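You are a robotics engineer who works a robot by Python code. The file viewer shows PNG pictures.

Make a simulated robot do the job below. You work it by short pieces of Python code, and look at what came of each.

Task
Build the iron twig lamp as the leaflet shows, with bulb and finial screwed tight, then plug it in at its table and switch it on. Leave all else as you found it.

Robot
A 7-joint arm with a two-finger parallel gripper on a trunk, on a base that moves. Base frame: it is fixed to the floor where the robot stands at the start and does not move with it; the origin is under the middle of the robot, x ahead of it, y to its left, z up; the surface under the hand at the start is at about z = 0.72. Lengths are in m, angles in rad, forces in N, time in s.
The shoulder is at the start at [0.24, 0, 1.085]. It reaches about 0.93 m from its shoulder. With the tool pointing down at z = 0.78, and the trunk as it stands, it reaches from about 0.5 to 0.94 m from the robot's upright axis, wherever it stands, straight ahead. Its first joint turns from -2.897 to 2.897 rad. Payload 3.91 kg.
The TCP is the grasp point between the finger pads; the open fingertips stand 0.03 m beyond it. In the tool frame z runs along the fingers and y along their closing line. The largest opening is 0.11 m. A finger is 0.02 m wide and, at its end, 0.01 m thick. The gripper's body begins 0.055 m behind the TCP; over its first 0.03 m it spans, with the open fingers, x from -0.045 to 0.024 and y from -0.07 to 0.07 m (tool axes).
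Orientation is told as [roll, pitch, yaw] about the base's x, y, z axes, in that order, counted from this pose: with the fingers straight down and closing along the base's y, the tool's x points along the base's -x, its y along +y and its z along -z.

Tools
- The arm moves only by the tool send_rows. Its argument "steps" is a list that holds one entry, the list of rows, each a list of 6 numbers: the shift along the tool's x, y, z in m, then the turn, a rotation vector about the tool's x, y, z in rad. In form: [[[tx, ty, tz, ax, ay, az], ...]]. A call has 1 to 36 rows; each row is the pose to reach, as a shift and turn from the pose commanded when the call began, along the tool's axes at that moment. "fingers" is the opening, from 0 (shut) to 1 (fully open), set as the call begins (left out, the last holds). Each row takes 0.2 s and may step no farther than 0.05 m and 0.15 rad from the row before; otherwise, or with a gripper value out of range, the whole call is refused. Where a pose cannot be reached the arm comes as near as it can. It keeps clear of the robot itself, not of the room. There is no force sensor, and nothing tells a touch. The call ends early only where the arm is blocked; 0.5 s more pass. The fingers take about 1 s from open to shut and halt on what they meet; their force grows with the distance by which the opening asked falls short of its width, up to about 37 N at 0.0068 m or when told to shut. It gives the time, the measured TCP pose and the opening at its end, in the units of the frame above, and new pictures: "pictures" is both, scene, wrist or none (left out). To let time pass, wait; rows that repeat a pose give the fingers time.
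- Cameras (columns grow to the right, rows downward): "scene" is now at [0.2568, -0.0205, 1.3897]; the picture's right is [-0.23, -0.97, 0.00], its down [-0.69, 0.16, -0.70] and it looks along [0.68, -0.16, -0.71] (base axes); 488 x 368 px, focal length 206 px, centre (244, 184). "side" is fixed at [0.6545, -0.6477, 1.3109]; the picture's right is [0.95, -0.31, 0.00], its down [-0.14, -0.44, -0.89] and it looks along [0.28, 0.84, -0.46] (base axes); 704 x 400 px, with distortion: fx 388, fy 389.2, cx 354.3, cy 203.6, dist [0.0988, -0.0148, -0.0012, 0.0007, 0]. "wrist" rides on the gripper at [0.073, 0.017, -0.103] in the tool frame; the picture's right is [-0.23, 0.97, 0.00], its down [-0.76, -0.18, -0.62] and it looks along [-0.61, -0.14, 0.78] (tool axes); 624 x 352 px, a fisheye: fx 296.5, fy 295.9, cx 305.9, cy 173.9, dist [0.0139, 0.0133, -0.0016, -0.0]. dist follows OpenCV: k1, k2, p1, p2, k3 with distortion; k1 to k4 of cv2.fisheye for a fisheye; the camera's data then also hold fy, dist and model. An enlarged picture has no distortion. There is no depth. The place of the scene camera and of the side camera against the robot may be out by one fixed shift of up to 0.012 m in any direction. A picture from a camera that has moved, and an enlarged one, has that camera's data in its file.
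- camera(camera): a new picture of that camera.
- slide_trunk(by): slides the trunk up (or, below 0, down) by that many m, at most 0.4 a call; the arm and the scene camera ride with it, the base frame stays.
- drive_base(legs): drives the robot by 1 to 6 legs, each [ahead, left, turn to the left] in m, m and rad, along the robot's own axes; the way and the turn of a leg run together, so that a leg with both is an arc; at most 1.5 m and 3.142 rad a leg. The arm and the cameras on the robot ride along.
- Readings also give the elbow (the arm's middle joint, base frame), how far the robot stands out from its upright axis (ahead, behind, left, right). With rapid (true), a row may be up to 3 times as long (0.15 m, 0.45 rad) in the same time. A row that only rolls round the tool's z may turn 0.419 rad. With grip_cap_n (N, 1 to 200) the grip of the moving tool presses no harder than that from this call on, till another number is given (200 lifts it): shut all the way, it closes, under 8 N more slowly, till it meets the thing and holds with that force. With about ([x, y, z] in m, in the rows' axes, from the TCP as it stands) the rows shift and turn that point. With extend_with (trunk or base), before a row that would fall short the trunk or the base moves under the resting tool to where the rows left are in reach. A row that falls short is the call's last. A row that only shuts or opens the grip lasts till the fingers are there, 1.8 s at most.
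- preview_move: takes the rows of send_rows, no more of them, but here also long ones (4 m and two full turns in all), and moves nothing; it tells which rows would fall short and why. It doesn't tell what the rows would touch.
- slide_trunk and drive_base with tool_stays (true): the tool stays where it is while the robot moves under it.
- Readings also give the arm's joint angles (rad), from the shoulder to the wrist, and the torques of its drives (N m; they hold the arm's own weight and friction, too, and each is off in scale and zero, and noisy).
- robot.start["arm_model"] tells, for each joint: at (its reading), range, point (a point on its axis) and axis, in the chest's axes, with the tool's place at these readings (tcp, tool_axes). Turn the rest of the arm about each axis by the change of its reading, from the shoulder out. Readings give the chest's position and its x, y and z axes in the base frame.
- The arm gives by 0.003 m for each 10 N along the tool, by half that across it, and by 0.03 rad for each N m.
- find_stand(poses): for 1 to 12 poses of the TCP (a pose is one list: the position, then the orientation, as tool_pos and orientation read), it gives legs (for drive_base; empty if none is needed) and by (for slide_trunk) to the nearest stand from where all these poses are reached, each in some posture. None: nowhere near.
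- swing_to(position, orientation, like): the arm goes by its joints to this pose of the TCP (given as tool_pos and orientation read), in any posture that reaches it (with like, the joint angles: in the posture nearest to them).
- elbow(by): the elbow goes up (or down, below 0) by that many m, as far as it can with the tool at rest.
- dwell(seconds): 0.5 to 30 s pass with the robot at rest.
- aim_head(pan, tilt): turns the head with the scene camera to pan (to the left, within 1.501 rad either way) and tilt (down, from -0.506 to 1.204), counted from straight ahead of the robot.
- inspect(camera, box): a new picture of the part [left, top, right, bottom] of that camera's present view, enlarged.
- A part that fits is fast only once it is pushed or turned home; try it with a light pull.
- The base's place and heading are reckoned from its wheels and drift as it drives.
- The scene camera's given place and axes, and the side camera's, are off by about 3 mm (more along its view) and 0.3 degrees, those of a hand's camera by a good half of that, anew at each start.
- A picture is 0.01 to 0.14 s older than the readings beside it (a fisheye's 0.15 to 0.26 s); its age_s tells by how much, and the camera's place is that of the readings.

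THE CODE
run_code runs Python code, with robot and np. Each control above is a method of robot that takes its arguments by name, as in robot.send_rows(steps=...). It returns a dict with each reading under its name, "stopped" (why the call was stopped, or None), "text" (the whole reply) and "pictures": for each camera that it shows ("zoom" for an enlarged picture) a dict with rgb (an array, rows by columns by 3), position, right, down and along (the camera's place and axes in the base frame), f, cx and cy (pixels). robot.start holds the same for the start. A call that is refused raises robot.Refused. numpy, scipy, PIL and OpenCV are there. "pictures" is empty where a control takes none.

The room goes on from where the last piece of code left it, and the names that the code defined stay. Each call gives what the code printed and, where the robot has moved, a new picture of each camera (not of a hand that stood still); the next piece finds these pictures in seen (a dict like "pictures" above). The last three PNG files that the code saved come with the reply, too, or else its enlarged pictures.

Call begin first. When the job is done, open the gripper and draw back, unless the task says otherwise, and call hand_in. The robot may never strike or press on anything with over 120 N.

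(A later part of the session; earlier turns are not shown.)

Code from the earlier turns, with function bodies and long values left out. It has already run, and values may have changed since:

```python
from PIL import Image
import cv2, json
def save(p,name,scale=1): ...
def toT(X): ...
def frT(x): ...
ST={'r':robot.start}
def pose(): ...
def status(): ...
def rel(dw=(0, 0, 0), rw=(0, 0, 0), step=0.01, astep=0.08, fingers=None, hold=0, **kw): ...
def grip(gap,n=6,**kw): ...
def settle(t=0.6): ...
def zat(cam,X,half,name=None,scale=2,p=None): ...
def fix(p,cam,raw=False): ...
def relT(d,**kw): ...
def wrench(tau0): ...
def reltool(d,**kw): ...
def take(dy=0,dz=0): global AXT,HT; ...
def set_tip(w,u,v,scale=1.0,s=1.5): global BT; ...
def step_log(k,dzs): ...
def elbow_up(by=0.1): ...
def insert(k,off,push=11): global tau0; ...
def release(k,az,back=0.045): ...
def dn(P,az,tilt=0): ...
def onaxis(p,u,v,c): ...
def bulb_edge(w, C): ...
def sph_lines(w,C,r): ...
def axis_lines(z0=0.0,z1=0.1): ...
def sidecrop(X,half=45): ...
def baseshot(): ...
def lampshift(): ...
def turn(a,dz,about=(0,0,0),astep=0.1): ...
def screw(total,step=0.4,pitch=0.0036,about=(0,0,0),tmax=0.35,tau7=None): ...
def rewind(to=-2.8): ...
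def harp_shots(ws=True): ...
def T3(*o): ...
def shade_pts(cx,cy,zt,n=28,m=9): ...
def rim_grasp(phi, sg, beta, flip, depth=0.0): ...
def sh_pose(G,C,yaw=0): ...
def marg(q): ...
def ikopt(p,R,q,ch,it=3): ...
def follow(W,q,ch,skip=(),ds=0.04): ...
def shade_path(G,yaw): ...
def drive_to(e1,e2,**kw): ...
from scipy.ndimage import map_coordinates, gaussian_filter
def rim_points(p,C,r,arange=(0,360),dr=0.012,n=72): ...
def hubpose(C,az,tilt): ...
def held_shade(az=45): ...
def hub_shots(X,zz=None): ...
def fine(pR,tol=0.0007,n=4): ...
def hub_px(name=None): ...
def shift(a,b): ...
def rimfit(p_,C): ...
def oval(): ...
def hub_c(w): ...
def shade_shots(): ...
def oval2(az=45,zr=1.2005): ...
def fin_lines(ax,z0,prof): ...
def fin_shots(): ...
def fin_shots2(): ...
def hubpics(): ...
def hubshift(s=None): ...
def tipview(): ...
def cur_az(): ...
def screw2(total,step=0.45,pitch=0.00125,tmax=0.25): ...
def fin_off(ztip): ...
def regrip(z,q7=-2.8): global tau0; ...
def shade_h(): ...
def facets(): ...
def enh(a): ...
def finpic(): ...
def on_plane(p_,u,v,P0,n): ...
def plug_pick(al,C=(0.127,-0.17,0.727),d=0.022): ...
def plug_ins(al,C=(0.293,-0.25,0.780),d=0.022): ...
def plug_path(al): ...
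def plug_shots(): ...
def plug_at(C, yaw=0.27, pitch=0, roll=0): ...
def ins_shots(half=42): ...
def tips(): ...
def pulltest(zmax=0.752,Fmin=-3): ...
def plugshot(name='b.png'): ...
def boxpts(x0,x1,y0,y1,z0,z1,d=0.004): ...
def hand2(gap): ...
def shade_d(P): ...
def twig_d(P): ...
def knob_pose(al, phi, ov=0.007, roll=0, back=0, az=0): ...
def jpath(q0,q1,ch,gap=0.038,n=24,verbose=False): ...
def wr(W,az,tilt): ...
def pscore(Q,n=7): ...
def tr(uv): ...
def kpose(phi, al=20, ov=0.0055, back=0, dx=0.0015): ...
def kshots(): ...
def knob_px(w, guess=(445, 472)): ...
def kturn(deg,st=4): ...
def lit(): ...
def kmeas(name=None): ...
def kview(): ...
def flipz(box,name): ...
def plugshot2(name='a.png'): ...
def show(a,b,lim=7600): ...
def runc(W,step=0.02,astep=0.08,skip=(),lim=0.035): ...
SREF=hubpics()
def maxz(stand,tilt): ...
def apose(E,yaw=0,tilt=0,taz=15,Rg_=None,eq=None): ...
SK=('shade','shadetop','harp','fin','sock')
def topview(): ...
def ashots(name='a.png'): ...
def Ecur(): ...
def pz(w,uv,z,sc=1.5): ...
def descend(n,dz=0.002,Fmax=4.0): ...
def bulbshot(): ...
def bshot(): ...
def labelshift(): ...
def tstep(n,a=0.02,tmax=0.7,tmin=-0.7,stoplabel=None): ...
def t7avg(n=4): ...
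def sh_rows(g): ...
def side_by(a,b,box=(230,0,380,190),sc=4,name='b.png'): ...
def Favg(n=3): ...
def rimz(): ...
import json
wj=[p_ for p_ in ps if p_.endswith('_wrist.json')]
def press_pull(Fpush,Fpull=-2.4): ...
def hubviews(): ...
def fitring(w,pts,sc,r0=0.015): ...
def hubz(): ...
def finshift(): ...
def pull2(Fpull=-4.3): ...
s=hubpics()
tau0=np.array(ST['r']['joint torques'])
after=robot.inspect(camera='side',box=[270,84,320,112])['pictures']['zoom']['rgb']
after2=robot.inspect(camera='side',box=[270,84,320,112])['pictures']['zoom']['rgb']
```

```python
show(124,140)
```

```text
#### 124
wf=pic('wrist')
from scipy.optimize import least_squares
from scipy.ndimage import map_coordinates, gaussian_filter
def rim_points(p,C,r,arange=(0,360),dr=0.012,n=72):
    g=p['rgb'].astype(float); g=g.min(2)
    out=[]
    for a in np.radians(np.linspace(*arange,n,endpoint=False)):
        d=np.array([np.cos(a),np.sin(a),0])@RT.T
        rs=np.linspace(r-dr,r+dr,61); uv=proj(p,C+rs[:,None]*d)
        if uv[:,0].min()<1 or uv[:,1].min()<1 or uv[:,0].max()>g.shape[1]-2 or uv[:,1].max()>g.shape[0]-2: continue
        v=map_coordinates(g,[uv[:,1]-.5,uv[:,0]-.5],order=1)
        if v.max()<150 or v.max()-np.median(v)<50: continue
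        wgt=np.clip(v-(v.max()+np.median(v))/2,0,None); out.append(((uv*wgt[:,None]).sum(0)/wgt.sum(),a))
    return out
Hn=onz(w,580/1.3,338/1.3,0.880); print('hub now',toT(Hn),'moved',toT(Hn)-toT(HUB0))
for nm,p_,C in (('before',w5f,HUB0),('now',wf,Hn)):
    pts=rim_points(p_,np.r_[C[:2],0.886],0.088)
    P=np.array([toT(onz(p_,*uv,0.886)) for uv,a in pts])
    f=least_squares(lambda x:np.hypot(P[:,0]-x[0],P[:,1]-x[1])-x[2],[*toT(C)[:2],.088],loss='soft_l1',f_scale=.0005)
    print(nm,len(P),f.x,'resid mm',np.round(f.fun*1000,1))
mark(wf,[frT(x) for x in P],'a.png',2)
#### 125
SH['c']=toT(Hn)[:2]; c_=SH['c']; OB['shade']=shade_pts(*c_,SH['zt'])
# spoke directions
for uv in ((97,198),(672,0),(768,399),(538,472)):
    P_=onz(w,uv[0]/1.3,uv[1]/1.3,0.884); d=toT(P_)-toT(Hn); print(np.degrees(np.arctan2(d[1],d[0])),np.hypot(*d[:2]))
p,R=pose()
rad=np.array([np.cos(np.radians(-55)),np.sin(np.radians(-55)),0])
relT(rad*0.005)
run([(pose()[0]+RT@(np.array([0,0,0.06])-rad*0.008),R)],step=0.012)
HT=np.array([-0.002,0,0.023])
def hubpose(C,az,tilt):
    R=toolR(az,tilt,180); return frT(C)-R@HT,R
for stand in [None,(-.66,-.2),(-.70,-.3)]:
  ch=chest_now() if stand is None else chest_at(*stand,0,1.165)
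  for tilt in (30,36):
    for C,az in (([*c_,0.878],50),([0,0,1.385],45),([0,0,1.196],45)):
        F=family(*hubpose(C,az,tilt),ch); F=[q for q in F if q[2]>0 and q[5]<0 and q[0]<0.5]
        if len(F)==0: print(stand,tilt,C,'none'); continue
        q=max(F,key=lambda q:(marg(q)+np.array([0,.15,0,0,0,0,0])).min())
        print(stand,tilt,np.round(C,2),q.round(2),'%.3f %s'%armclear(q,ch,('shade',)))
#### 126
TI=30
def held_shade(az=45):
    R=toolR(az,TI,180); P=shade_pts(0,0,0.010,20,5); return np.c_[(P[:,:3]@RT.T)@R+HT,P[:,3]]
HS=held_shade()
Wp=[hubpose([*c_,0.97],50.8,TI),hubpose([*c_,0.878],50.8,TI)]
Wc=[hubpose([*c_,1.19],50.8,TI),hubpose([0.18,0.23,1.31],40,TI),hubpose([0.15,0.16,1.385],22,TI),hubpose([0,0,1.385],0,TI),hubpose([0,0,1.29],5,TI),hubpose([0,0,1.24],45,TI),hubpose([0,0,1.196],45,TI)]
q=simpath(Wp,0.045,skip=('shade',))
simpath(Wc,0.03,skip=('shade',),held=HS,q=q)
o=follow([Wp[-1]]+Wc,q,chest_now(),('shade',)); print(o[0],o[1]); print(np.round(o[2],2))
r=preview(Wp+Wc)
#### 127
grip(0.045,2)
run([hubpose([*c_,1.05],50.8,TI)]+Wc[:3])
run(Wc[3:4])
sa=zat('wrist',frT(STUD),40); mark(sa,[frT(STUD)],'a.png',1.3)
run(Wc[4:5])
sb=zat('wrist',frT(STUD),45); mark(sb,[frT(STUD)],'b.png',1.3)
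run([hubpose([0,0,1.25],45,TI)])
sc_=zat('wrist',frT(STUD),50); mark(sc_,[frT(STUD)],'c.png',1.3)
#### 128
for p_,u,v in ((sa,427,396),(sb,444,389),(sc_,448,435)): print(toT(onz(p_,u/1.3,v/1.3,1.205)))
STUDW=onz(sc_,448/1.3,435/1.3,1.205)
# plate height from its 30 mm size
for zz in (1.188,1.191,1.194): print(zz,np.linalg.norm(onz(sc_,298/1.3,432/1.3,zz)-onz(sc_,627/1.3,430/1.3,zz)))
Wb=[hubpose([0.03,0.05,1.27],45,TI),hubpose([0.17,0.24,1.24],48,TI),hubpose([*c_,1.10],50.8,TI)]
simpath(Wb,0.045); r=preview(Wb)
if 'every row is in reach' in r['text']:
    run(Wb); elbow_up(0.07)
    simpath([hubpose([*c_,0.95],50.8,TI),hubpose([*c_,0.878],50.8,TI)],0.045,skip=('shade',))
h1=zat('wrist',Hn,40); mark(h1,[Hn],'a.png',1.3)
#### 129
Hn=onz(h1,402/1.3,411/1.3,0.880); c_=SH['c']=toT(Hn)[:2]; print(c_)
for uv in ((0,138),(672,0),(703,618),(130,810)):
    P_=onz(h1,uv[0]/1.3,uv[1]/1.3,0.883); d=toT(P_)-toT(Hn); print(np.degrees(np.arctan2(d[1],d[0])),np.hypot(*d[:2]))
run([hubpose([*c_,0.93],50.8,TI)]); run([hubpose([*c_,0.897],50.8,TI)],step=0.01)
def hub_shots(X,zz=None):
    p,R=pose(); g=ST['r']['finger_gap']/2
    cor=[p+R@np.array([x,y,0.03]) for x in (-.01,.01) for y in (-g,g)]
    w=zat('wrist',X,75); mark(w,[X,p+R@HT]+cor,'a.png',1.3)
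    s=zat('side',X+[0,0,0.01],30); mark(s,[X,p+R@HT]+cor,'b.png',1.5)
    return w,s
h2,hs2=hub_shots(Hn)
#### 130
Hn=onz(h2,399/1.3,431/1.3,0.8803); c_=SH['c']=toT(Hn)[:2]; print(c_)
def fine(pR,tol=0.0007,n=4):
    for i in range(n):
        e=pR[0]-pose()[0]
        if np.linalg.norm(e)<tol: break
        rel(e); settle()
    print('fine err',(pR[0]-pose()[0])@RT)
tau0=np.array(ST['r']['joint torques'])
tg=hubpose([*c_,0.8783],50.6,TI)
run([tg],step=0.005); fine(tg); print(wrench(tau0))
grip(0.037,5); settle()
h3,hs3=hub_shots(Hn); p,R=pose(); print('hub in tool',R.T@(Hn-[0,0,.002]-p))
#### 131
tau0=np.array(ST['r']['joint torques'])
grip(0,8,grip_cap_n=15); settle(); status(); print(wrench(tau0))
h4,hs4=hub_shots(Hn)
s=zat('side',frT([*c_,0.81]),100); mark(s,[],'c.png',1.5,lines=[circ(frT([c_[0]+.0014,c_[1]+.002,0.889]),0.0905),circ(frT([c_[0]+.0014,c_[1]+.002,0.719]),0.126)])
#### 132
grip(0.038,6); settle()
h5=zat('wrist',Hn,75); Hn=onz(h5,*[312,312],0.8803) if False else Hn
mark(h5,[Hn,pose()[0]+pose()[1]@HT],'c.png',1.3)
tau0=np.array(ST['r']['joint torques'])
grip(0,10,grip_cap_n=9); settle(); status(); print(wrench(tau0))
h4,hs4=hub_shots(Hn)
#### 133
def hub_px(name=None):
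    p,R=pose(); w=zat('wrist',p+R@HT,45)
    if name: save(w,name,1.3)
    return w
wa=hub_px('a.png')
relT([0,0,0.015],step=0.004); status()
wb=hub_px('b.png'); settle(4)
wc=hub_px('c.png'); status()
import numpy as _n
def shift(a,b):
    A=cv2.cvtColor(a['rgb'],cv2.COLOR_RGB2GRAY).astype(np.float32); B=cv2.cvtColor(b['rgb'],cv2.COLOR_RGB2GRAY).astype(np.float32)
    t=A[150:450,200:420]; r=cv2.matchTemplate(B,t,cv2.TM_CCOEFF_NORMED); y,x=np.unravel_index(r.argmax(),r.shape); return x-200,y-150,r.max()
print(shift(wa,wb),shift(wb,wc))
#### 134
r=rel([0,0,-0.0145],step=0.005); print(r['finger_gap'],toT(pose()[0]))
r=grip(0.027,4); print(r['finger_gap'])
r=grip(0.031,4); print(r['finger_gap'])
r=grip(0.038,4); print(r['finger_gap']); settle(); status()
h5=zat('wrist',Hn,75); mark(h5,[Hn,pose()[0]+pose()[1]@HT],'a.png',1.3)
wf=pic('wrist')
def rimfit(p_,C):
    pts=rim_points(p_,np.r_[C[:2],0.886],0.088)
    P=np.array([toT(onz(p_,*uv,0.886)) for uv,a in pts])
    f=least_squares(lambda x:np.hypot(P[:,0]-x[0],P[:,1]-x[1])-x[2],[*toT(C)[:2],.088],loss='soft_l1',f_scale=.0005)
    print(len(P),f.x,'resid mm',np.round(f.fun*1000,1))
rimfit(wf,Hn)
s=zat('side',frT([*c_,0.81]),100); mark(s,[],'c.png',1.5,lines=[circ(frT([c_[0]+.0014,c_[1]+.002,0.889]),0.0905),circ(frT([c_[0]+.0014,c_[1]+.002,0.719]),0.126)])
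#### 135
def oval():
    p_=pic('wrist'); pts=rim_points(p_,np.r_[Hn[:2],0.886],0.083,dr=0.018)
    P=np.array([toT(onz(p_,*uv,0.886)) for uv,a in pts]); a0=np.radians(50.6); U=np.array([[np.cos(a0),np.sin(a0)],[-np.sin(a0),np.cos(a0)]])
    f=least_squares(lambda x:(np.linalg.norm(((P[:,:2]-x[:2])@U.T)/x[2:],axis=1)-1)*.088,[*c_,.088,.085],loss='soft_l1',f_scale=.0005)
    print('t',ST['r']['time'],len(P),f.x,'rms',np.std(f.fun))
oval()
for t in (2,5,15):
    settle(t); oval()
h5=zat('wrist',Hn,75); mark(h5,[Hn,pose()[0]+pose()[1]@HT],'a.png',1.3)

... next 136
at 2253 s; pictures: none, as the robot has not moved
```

```python
show(136,141)
def loadpic(k,cam):
    d=json.load(open('pics/%03d_%s.json'%(k,cam))); d={a:(np.array(b) if isinstance(b,list) else b) for a,b in d.items()}
    d['rgb']=np.array(Image.open('pics/%03d_%s.png'%(k,cam)).convert('RGB')); return fix(d,cam)
out=[]
for p_ in wj:
    k=int(p_.split('_')[0])
    if 1400<k<1760:
        d=json.load(open('pics/'+p_)); out.append((k,np.round(toT(np.array(d['position'])),3).tolist()))
print(out)
```

```text
#### 136
grip(0.06,6); settle(); oval()
relT([0,0,0.04],step=0.01); oval()
settle(3); oval()
h5=zat('wrist',Hn,60); mark(h5,[Hn],'a.png',1.3)
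s=zat('side',frT([*c_,0.81]),100); mark(s,[],'c.png',1.5,lines=[circ(frT([c_[0]+.0014,c_[1]+.002,0.889]),0.0905),circ(frT([c_[0]+.0014,c_[1]+.002,0.719]),0.126)])
#### 137
Hn=onz(h5,397/1.3,425/1.3,0.8803); c_=SH['c']=toT(Hn)[:2]; print(c_)
grip(0.04,3)
tg=hubpose([*c_,0.8783],50.6,TI)
run([tg],step=0.005); oval()
p,R=pose(); print('hub in tool',R.T@(Hn-[0,0,.002]-p))
r=grip(0.0245,6,grip_cap_n=9); print(r['finger_gap']); oval()
settle(1); print(ST['r']['finger_gap']); oval(); save(hub_px(),'a.png',1.3)
r=grip(0.045,6); settle(); oval(); save(hub_px(),'b.png',1.3)
#### 138
r=grip(0.034,5); settle(); oval()
for i in range(3):
    reltool([0,0.0018,0]); settle(); oval()
reltool([0,-0.004,0]); settle(); oval(); save(hub_px(),'b.png',1.3)
#### 139
w=hub_px(); Hn=onz(w,399/1.3,405/1.3,0.8803); c_=SH['c']=toT(Hn)[:2]; p,R=pose(); print(c_,'hub in tool',R.T@(Hn-[0,0,.002]-p))
r=grip(0.0245,7,grip_cap_n=12); print(r['finger_gap']); settle(2); print(ST['r']['finger_gap'])
#### 140
rel([0,0,0.025],step=0.025); rel([0,0,-0.025],step=0.025); settle(); print(ST['r']['finger_gap'],hub_c(hub_px()))
p,R=pose(); hc=toT(p+R@HT)
goto(*hubpose(hc,40,TI),astep=0.09); goto(*hubpose(hc,50.6,TI),astep=0.09); settle(1); print(ST['r']['finger_gap'],hub_c(hub_px('a.png'))); status()
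s=zat('side',frT([*c_,0.81]),100,'c.png',1.5)

[(1402, [0.281, 0.284, 1.013]), (1404, [0.281, 0.284, 1.013]), (1408, [0.281, 0.284, 1.013]), (1411, [0.282, 0.283, 1.014]), (1415, [0.282, 0.283, 1.014]), (1416, [0.282, 0.283, 1.014]), (1421, [0.282, 0.285, 1.071]), (1423, [0.282, 0.285, 1.071]), (1432, [-0.003, -0.012, 1.533]), (1436, [0.004, -0.018, 1.436]), (1440, [0.01, -0.01, 1.397]), (1442, [0.01, -0.01, 1.397]), (1450, [0.26, 0.332, 1.247]), (1452, [0.26, 0.332, 1.247]), (1457, [0.26, 0.336, 1.042]), (1461, [0.26, 0.336, 1.042]), (1474, [0.257, 0.331, 1.024]), (1478, [0.257, 0.331, 1.024]), (1481, [0.257, 0.332, 1.024]), (1487, [0.257, 0.332, 1.024]), (1490, [0.257, 0.331, 1.024]), (1494, [0.256, 0.33, 1.024]), (1498, [0.256, 0.33, 1.024]), (1499, [0.256, 0.33, 1.024]), (1503, [0.256, 0.33, 1.04]), (1506, [0.256, 0.331, 1.04]), (1508, [0.256, 0.331, 1.04]), (1514, [0.255, 0.331, 1.026]), (1516, [0.255, 0.331, 1.026]), (1519, [0.255, 0.331, 1.026]), (1520, [0.255, 0.331, 1.026]), (1522, [0.255, 0.331, 1.026]), (1524, [0.255, 0.331, 1.026]), (1526, [0.255, 0.331, 1.026]), (1527, [0.255, 0.331, 1.026]), (1529, [0.255, 0.331, 1.026]), (1532, [0.255, 0.331, 1.026]), (1535, [0.255, 0.329, 1.064]), (1537, [0.255, 0.329, 1.064]), (1538, [0.255, 0.329, 1.064]), (1542, [0.255, 0.329, 1.064]), (1546, [0.258, 0.333, 1.024]), (1548, [0.258, 0.334, 1.024]), (1550, [0.258, 0.334, 1.024]), (1551, [0.258, 0.334, 1.024]), (1555, [0.258, 0.334, 1.024]), (1556, [0.258, 0.334, 1.024]), (1558, [0.258, 0.334, 1.024]), (1561, [0.258, 0.334, 1.024]), (1565, [0.259, 0.332, 1.024]), (1569, [0.26, 0.331, 1.024]), (1573, [0.261, 0.331, 1.025]), (1577, [0.259, 0.333, 1.024]), (1578, [0.259, 0.333, 1.024]), (1580, [0.259, 0.333, 1.024]), (1581, [0.259, 0.333, 1.024]), (1585, [0.259, 0.333, 1.024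]), (1589, [0.258, 0.333, 1.04]), (1592, [0.258, 0.333, 1.04]), (1595, [0.258, 0.333, 1.04]), (1598, [0.258, 0.333, 1.04]), (1602, [0.258, 0.333, 1.04]), (1606, [0.257, 0.333, 1.04]), (1611, [0.258, 0.332, 1.041]), (1615, [0.258, 0.332, 1.041]), (1619, [0.262, 0.33, 1.315]), (1622, [0.262, 0.33, 1.315]), (1626, [0.156, 0.144, 1.53]), (1628, [0.156, 0.144, 1.53]), (1635, [0.002, -0.016, 1.438]), (1637, [0.002, -0.016, 1.438]), (1643, [0.016, -0.011, 1.364]), (1649, [0.016, -0.011, 1.364]), (1656, [0.012, -0.011, 1.354]), (1662, [0.012, -0.011, 1.354]), (1673, [0.013, -0.011, 1.348]), (1679, [0.013, -0.011, 1.348]), (1684, [0.013, -0.011, 1.348]), (1691, [0.013, -0.011, 1.348]), (1692, [0.013, -0.011, 1.348]), (1696, [0.013, -0.011, 1.348]), (1700, [0.011, -0.011, 1.348]), (1701, [0.011, -0.011, 1.348]), (1707, [0.011, -0.011, 1.348]), (1715, [0.013, -0.009, 1.402]), (1719, [0.013, -0.009, 1.402]), (1726, [-0.095, -0.307, 1.428]), (1731, [0.152, -0.255, 0.982]), (1735, [0.065, -0.308, 0.965]), (1739, [0.065, -0.308, 0.965]), (1751, [0.062, -0.307, 0.885]), (1755, [0.062, -0.307, 0.885]), (1759, [0.062, -0.307, 0.885])]
at 2253 s; pictures: none, as the robot has not moved
```

```python
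runc([dn([0,0,1.26],46)],step=0.006,astep=0.1,skip=SK)
grip(0.038,4)
runc([dn([0,0,1.2335],46)],step=0.005,astep=0.05,skip=SK)
p,R=pose(); w=zat('wrist',frT([0,0,1.2]),45); save(w,'a.png',1.4)
print(fin_off(1.2335-0.002))
```

```text
t 2255.1 T [-0.0015  0.0018  1.2607] z_tool(T) [ 0.0007  0.0021 -1.    ] x_tool(T) [-0.6963 -0.7177 -0.002 ] gap 0.0345 
 q [-1.175, 1.965, 1.321, 1.016, -1.796, -1.979, -0.73] tau [0.08, 19.05, -7.06, -1.52, -0.1, 0.01, 0.02] elbowT [-0.3225 -0.0552  1.3164] chest z 1.1688
(np.float64(0.18852221110465486), 'bulb')
t 2258.1 T [-0.0007  0.0009  1.2335] z_tool(T) [ 0.0007  0.0021 -1.    ] x_tool(T) [-0.6963 -0.7177 -0.002 ] gap 0.0376 
 q [-1.208, 1.932, 1.342, 1.096, -1.803, -1.93, -0.764] tau [-0.03, 19.23, -7.75, -1.66, -0.06, 0.05, 0.0] elbowT [-0.3338 -0.0479  1.3064] chest z 1.1701
(np.float64(0.16161032637679643), 'bulb')
(array([0.0008, 0.0004, 0.002 ]), (np.float64(315.0), np.int64(401)))
at 2258 s; pictures: scene, wrist, side, a.png
```

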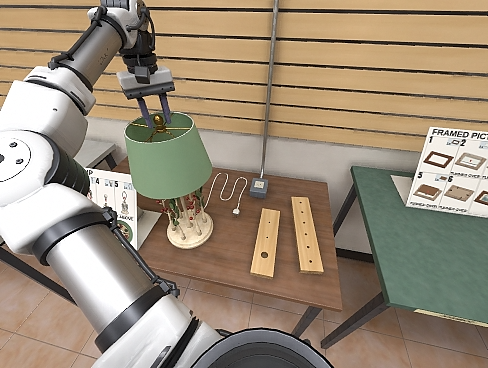

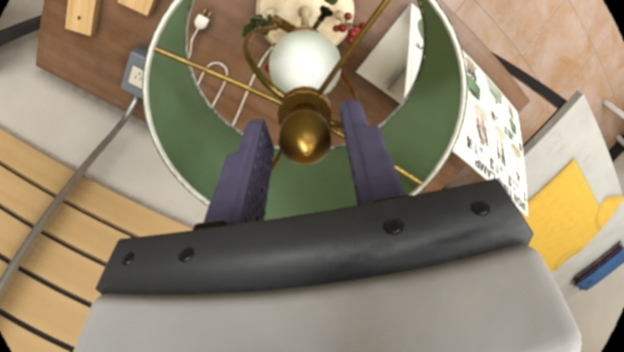

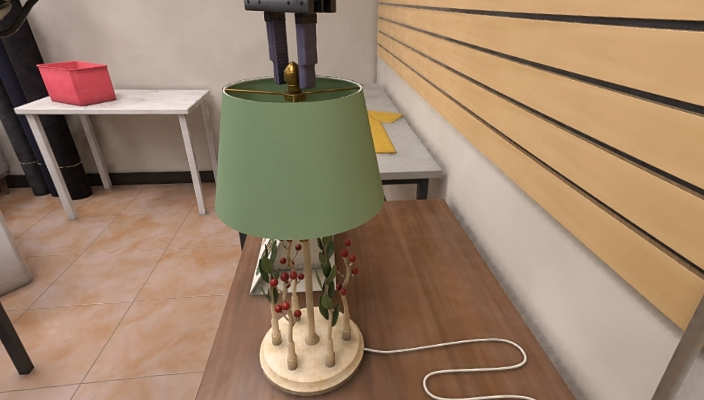

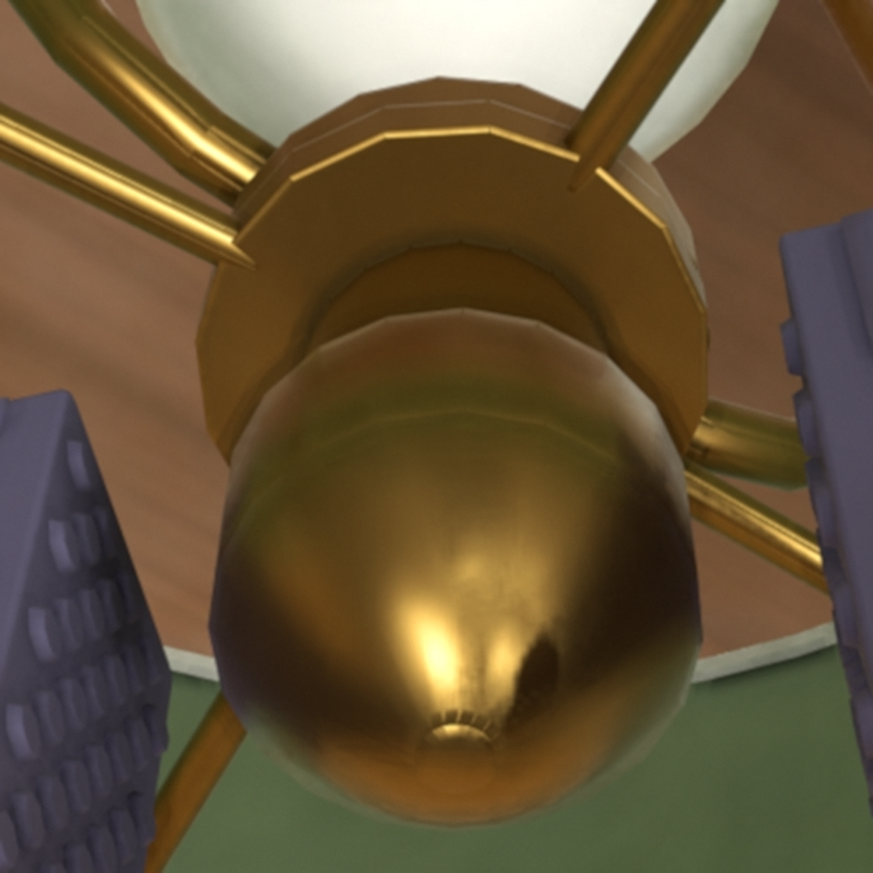

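```python
reltool([0.0006,0.0004,0])
def stack(): return robot.inspect(camera='side',box=[270,84,320,112])['pictures']['zoom']['rgb']
ST0=stack()
def tm(A,B,box,m=14):
    x0,x1,y0,y1=box; A=cv2.cvtColor(A,cv2.COLOR_RGB2GRAY).astype(np.float32); B=cv2.cvtColor(B,cv2.COLOR_RGB2GRAY).astype(np.float32)
    ya=max(y0-m,0); r=cv2.matchTemplate(B[ya:y1+m,x0-m:x1+m],A[y0:y1,x0:x1],cv2.TM_CCOEFF_NORMED); y,x=np.unravel_index(r.argmax(),r.shape)
    dy=0
    if 0<y<r.shape[0]-1: a,b,c=r[y-1,x],r[y,x],r[y+1,x]; dy=0.5*(a-c)/(a-2*b+c)
    return round(float(y+dy+ya-y0)*0.1,2)
def stackz():
    B=stack(); return 'finial %.2f ring %.2f plate %.2f (mm down)'%(tm(ST0,B,(262,330,12,40)),tm(ST0,B,(215,310,140,170)),tm(ST0,B,(195,300,215,255)))
tau0=np.array(ST['r']['joint torques'])
grip(0.030,4); grip(0,8,grip_cap_n=10); settle(); print(ST['r']['finger_gap'],np.round(wrench(tau0),1),shade_h(),stackz())
for i in range(8):
    relT([0,0,0.0005]); F=Favg(2); print(np.round(F,1),ST['r']['joint torques'][6],shade_h(),stackz())
    if F[2]<-3.2: break
Image.fromarray(np.vstack([ST0,stack()])).resize((1056,1191),Image.LANCZOS).save('a.png')
```

```text
0.0242 [ 2.   1.6 -0.1] 236 finial 0.18 ring 0.18 plate 0.33 (mm down)
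[-0.2  0.4 -2.9] 0.02 237 finial -1.14 ring -1.17 plate -1.18 (mm down)
[-0.8 -0.2 -2.8] 0.05 237 finial -1.10 ring -1.12 plate -1.13 (mm down)
[ 1.1  1.  -3. ] 0.03 237 finial -1.09 ring -1.12 plate -1.12 (mm down)
[ 1.   0.8 -2.7] 0.02 236 finial 0.04 ring 1.14 plate -1.40 (mm down)
[ 1.3  1.1 -2.4] 0.0 236 finial 0.03 ring 0.28 plate -1.40 (mm down)
[-0.5 -0.1 -2.6] 0.04 235 finial -0.87 ring 0.91 plate -1.40 (mm down)
[ 2.1  1.2 -2.9] -0.03 235 finial -1.08 ring 0.92 plate -1.40 (mm down)
[ 1.   0.5 -2.8] 0.01 235 finial 1.40 ring -0.22 plate -1.40 (mm down)
at 2276 s; pictures: scene, wrist, side, a.png
```

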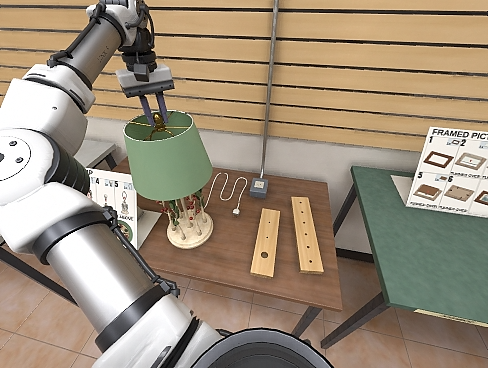

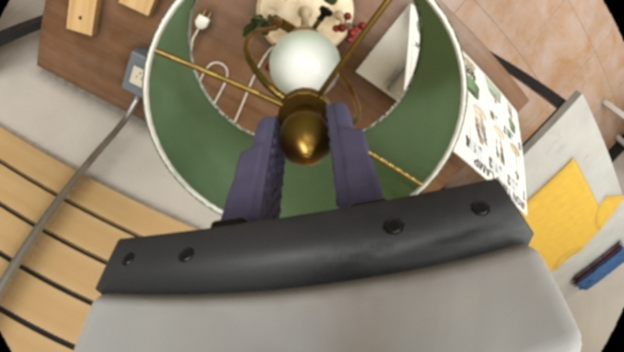

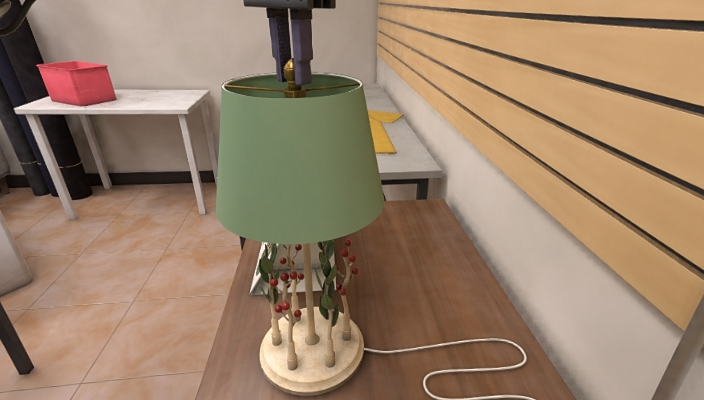

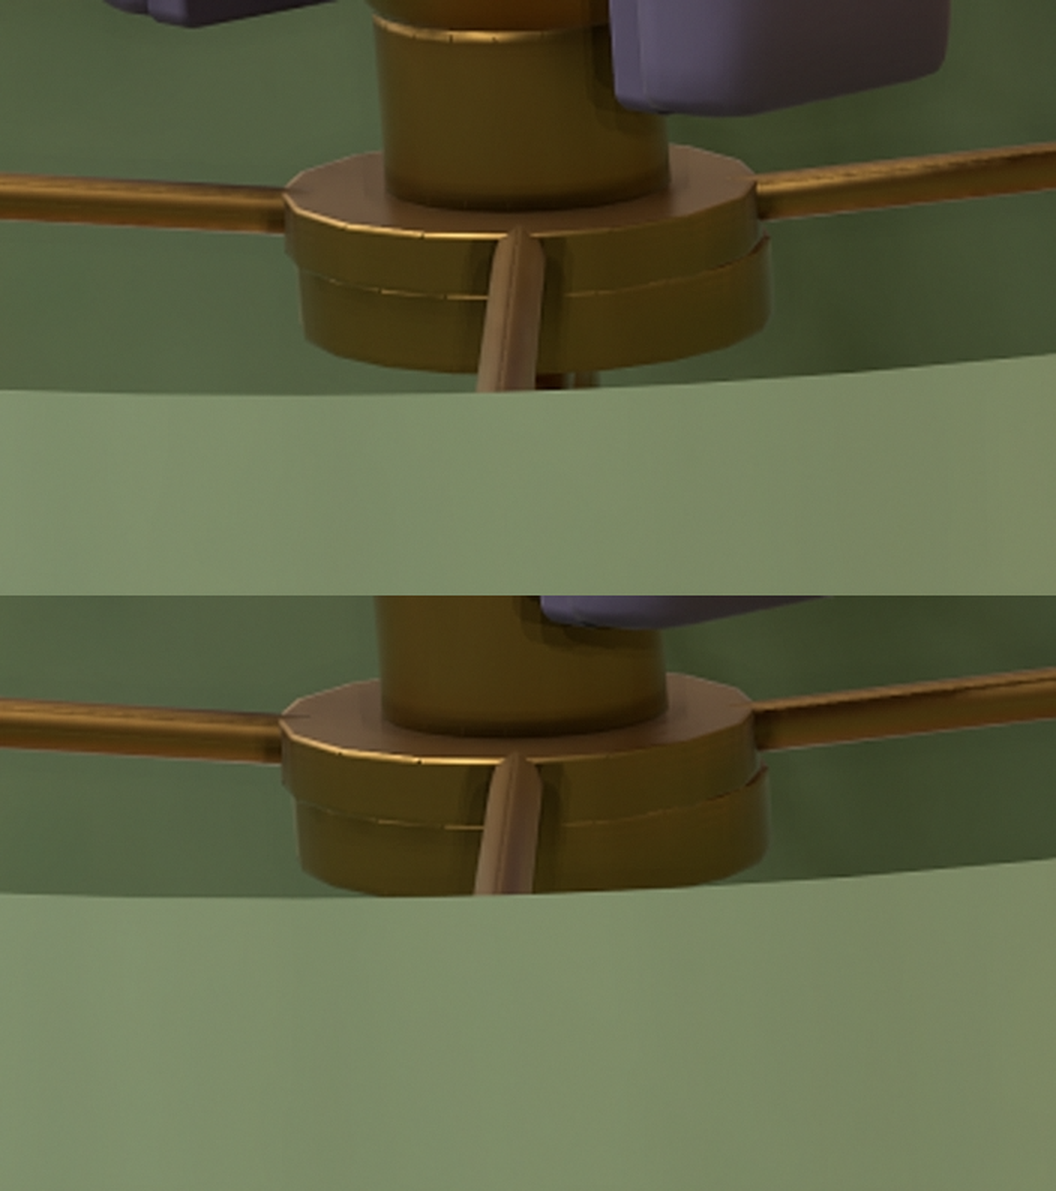

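```python
for i in range(8):
    relT([0,0,-0.001]); F=wrench(tau0); print(np.round(F,1),shade_h(),stackz())
    if F[2]>-0.8: break
grip(0.044,6,grip_cap_n=200); settle(); print(shade_h(),stackz())
tau0=np.array(ST['r']['joint torques'])
for i in range(6):
    relT([0,0,-0.003]); F=wrench(tau0); print(toT(pose()[0]),np.round(F,1),shade_h())
    if F[2]>2.5: break
p,R=pose(); w=zat('wrist',frT([0,0,1.194]),45); save(w,'a.png',1.4)
save(robot.inspect(camera='side',box=[262,74,330,112])['pictures']['zoom'],'b.png',1.5)
```

```text
[ 1.8  1.1 -3.2] 235 finial 0.49 ring 1.12 plate -1.40 (mm down)
[ 0.7  0.6 -2.8] 236 finial -0.07 ring 0.45 plate -1.40 (mm down)
[ 0.8  0.7 -3.3] 237 finial -1.00 ring -1.09 plate -0.80 (mm down)
[-0.7  0.7 -2.4] 237 finial -0.13 ring -0.19 plate -0.20 (mm down)
[1.5 0.4 2.4] 236 finial 0.14 ring 0.10 plate 0.27 (mm down)
236 finial 0.18 ring 0.18 plate 0.31 (mm down)
[-0.0024  0.0004  1.228 ] [-1.3 -0.6 -0.5] 236
[-0.0016  0.0018  1.2264] [ 0.5 -0.6 -0.8] 236
[-0.0014  0.0005  1.2225] [-2.2 -1.3 -0.8] 236
[-0.0016  0.0005  1.2201] [ 0.4  0.2 -0.2] 236
[-0.0011  0.0014  1.2172] [-0.6 -0.8 -0.3] 236
[-0.0019  0.0001  1.2132] [-0.1 -0.1 -1.4] 236
at 2291 s; pictures: scene, wrist, side, a.png, b.png
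```

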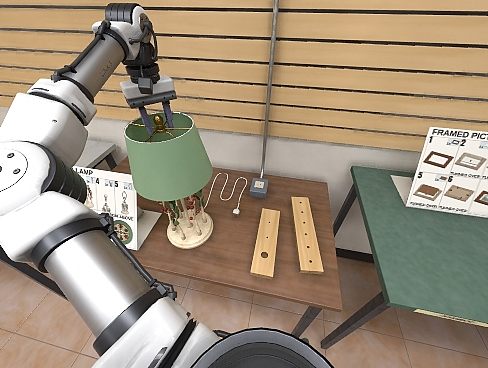

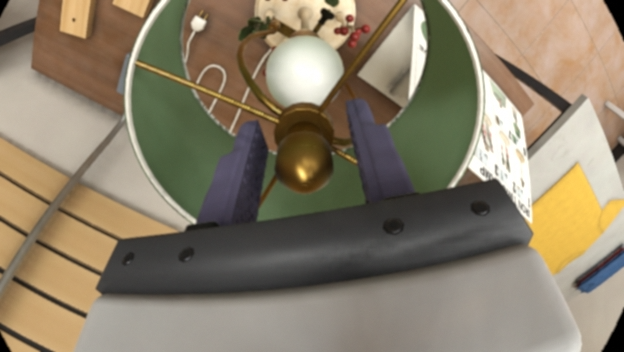

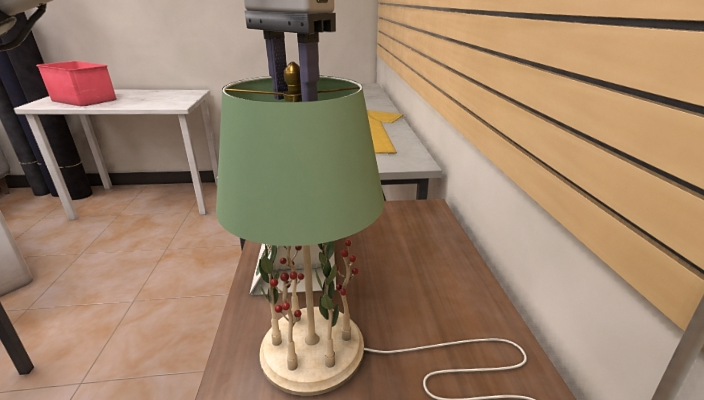

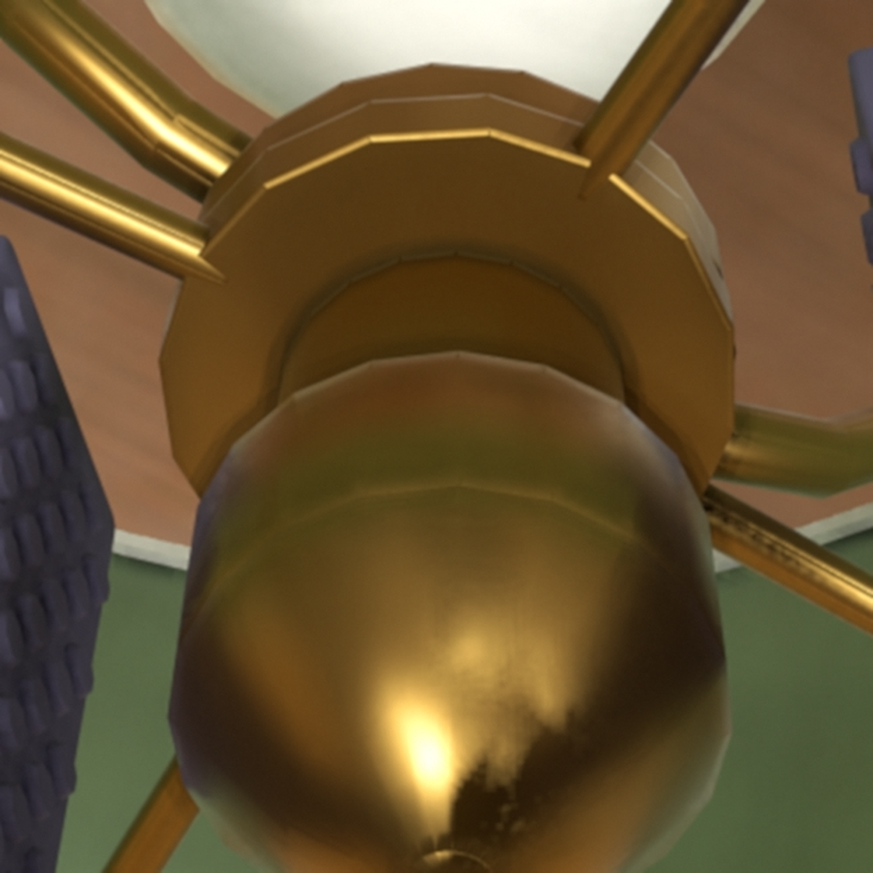

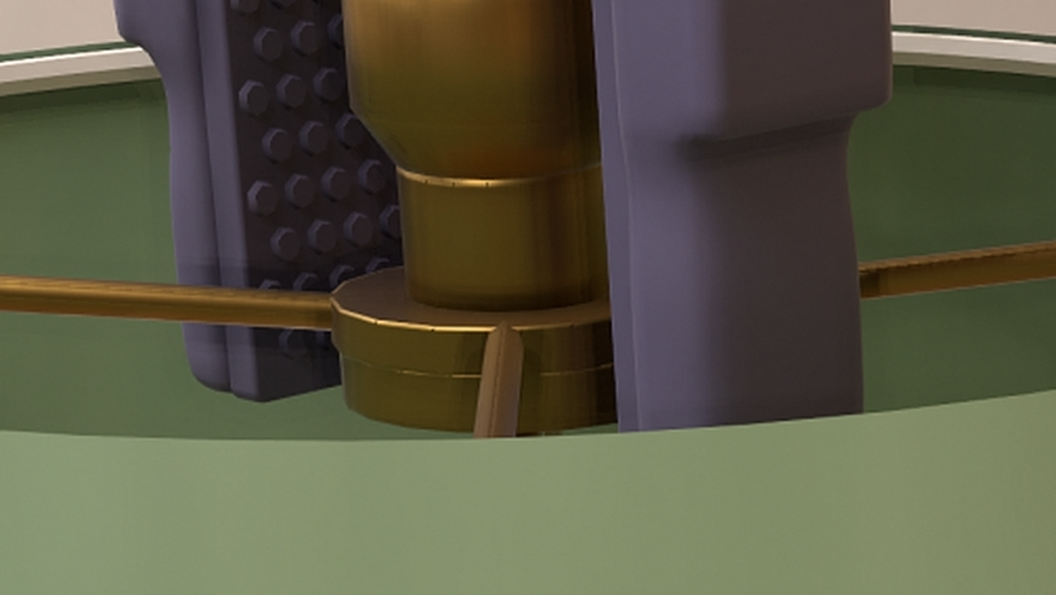

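```python
def peak(v,a,b):
    k=a+int(np.argmax(v[a:b])); x,y,z=v[k-1],v[k],v[k+1]; return k+0.5*(x-z)/(x-2*y+z)
def stk(B=None):
    B=stack() if B is None else B; g=B.astype(float)
    col=peak(g[:,300:322,0].mean(1),3,60); ring=peak(g[:,285:305,0].mean(1),110,185)
    pr=(g[:,270:295,1]-g[:,270:295,0]).mean(1); bot=peak(np.gradient(gaussian_filter(pr,1.0)),205,262)
    row=(g[int(ring)+45:int(ring)+60,:,0]-g[int(ring)+45:int(ring)+60,:,2]).mean(0); left=peak(np.gradient(gaussian_filter(row,1.0)),170,240)
    return np.round([col,ring,bot,left],1)
print('first build',stk(SREF['rgb']),'after hub push',stk(s['rgb']),'after spoke press',stk(after2),'ST0',stk(ST0),'now',stk())
pts=[(161,360),(205,255),(268,185),(372,138),(492,132),(686,238),(733,332),(727,440),(172,455)]
c,e=fitring(w,pts,1.4); o=R.T@(c-p); print(toT(c),e,'in tool',o)
rel(R@np.array([o[0],o[1]-0.0002,-0.001])); settle()
grip(0.035,5); settle(); tau0=np.array(ST['r']['joint torques']); print('open',stk())
grip(0,8,grip_cap_n=22); settle(); print('closed',ST['r']['finger_gap'],np.round(wrench(tau0),1),ST['r']['joint torques'][6],shade_h(),stk())
```

```text
first build [ 21.1 153.6 252.4 199. ] after hub push [ 20.6 154.2 246.9 199.1] after spoke press [ 22.4 156.3 247.  198.9] ST0 [ 22.4 156.3 247.  199.1] now [ 24.4 158.  250.2 197.8]
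[-0.0019 -0.0005  1.1921] 0.0001079289537048016 in tool [ 0.0005 -0.0005  0.0211]
open [ 24.4 158.  250.3 197.8]
closed 0.0295 [-0.6  0.1  0.1] -0.05 237 [ 21.6 154.6 246.9 198.8]
at 2297 s; pictures: scene, wrist, side, 4525_zoom.png, 4530_zoom.png, 4534_zoom.png
```

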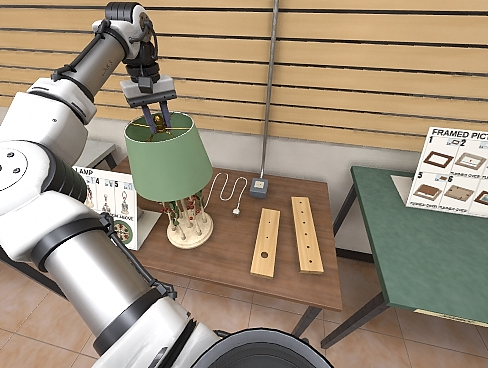

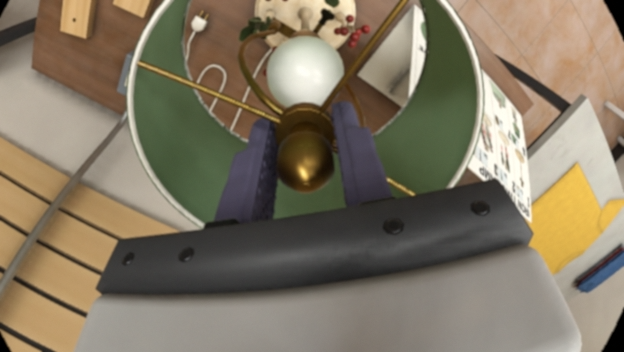

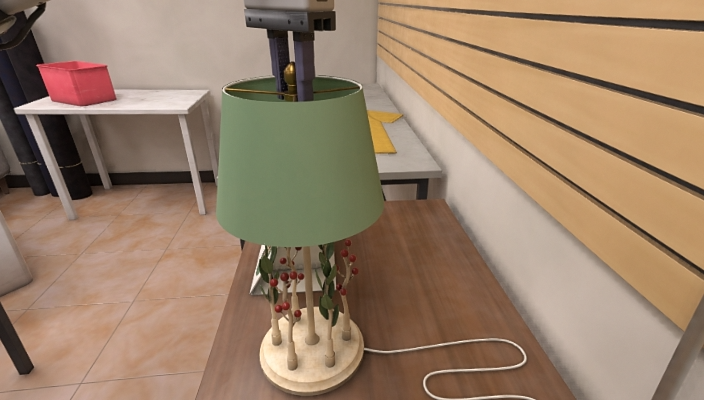

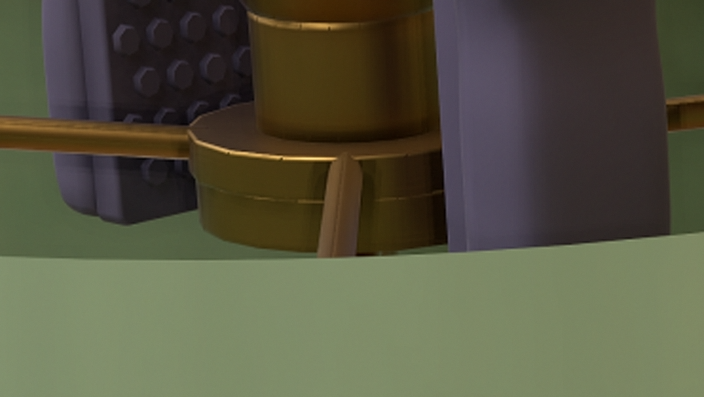

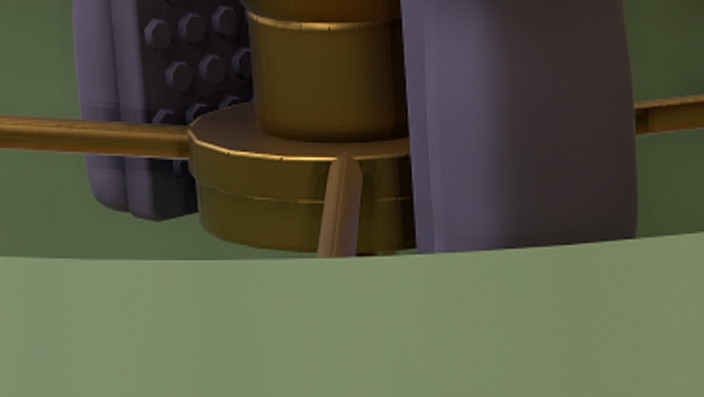

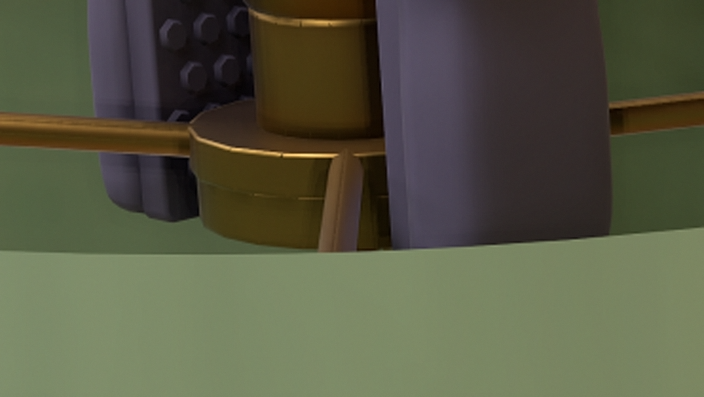

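```python
for i in range(7):
    relT([0,0,-0.001]); F=wrench(tau0); print('dn',np.round(F,1),shade_h(),stk())
    if F[2]>8: break
for i in range(14):
    dz=0.001 if F[2]>0.5 else 0.0005
    relT([0,0,dz]); F=Favg(2); k=stk(); print('up',np.round(F,1),shade_h(),k)
    if F[2]<-4.0 or k[2]<243: break
```

```text
dn [2.  1.1 2.5] 235 [ 21.8 155.1 247.2 198.8]
dn [2.5 1.3 5.2] 231 [ 22.3 156.4 247.1 198.8]
dn [1.3 1.3 4.8] 227 [ 23.5 157.6 247.1 198.7]
dn [1.2 0.5 8.5] 226 [ 23.8 158.1 247.3 198.7]
up [ 0.2 -0.1  6.4] 226 [ 23.8 158.  247.  198.8]
up [-0.4 -0.7  3.8] 225 [ 23.7 158.  247.1 198.8]
up [-2.  -1.1  3.1] 225 [ 23.7 158.  247.  198.9]
up [-1.8 -1.3  0.2] 237 [ 21.7 154.8 247.  198.7]
up [-2.7 -1.9  0.3] 237 [ 21.6 154.6 247.  198.7]
up [-4.5 -2.1 -5.4] 233 [ 21.9 155.8 246.9 198.9]
at 2310 s; pictures: scene, wrist, side, 4570_zoom.png, 4575_zoom.png, 4580_zoom.png
```

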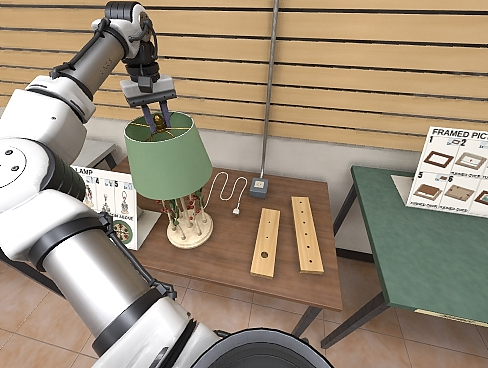

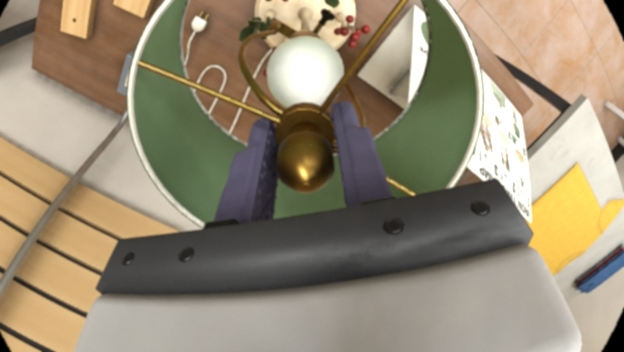

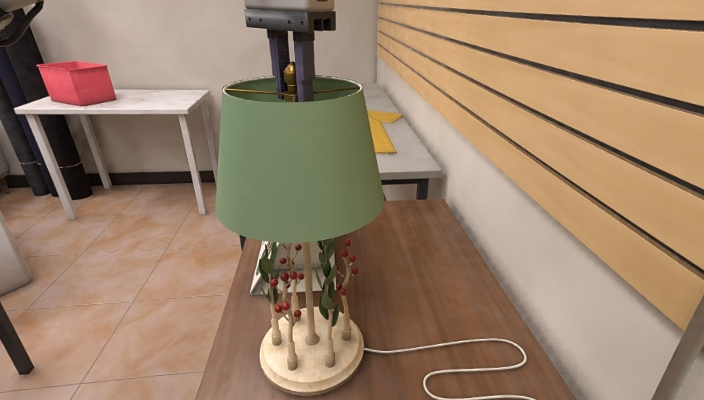

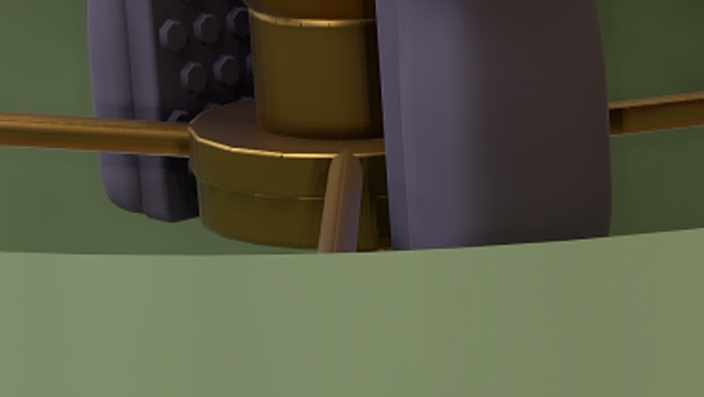

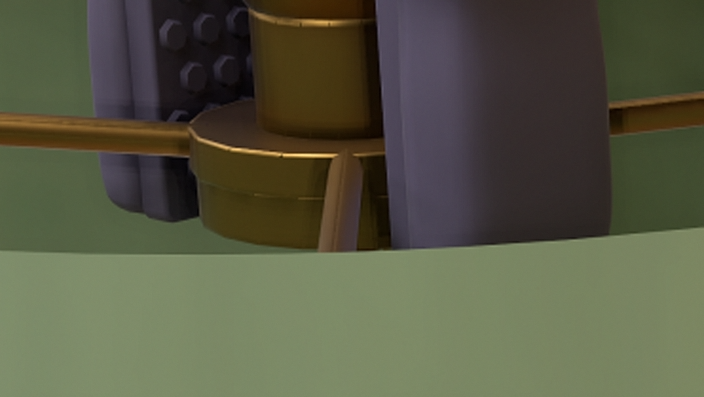

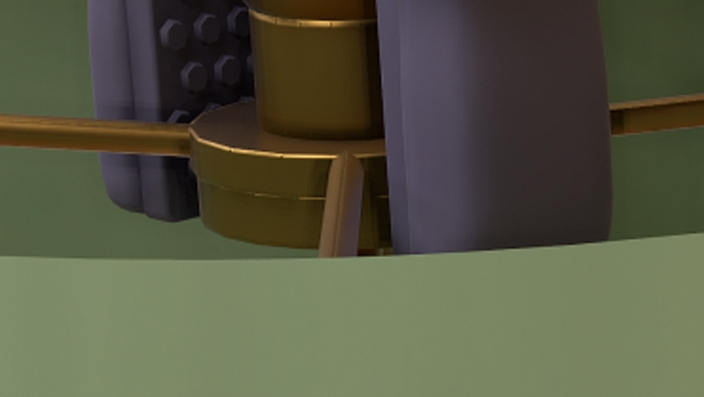

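```python
for i in range(8):
    relT([0,0,-0.0007]); F=Favg(2); print(np.round(F,1),shade_h(),stk())
    if F[2]>-1.0: break
settle(1.0); print(shade_h())
grip(0.044,7); settle(); print('open',shade_h(),stk())
relT([0,0,0.02],step=0.005); relT([0,0,0.035],step=0.01); status(); grip(0.044,1,grip_cap_n=200)
print('clear',shade_h(),stk(),lampshift())
```

```text
[-1.7  1.5 -2.8] 232 [ 22.1 156.2 247.2 199. ]
[-1.6  1.8 -2.9] 233 [ 22.1 156.2 247.1 199. ]
[-5.2  0.6 -1. ] 237 [ 21.6 154.7 247.  199.2]
[-4.1  1.7  0.9] 236 [ 21.8 155.  247.1 199.5]
236
open 237 [ 21.5 154.5 247.  198.8]
t 2323.5 T [-0.0009  0.0002  1.2666] z_tool(T) [-0.0029  0.0014 -1.    ] x_tool(T) [-0.6956 -0.7184  0.001 ] gap 0.0446 
 q [-1.169, 1.986, 1.339, 1.0, -1.817, -1.979, -0.724] tau [-0.18, 19.0, -7.09, -1.22, -0.01, 0.07, 0.02] elbowT [-0.3222 -0.0591  1.3238] chest z 1.1695
clear 237 [ 21.5 154.5 247.  199.1] [(0, 0), (0, 0), (0, 0)]
at 2324 s; pictures: scene, wrist, side, 4608_zoom.png, 4615_zoom.png, 4616_zoom.png
```

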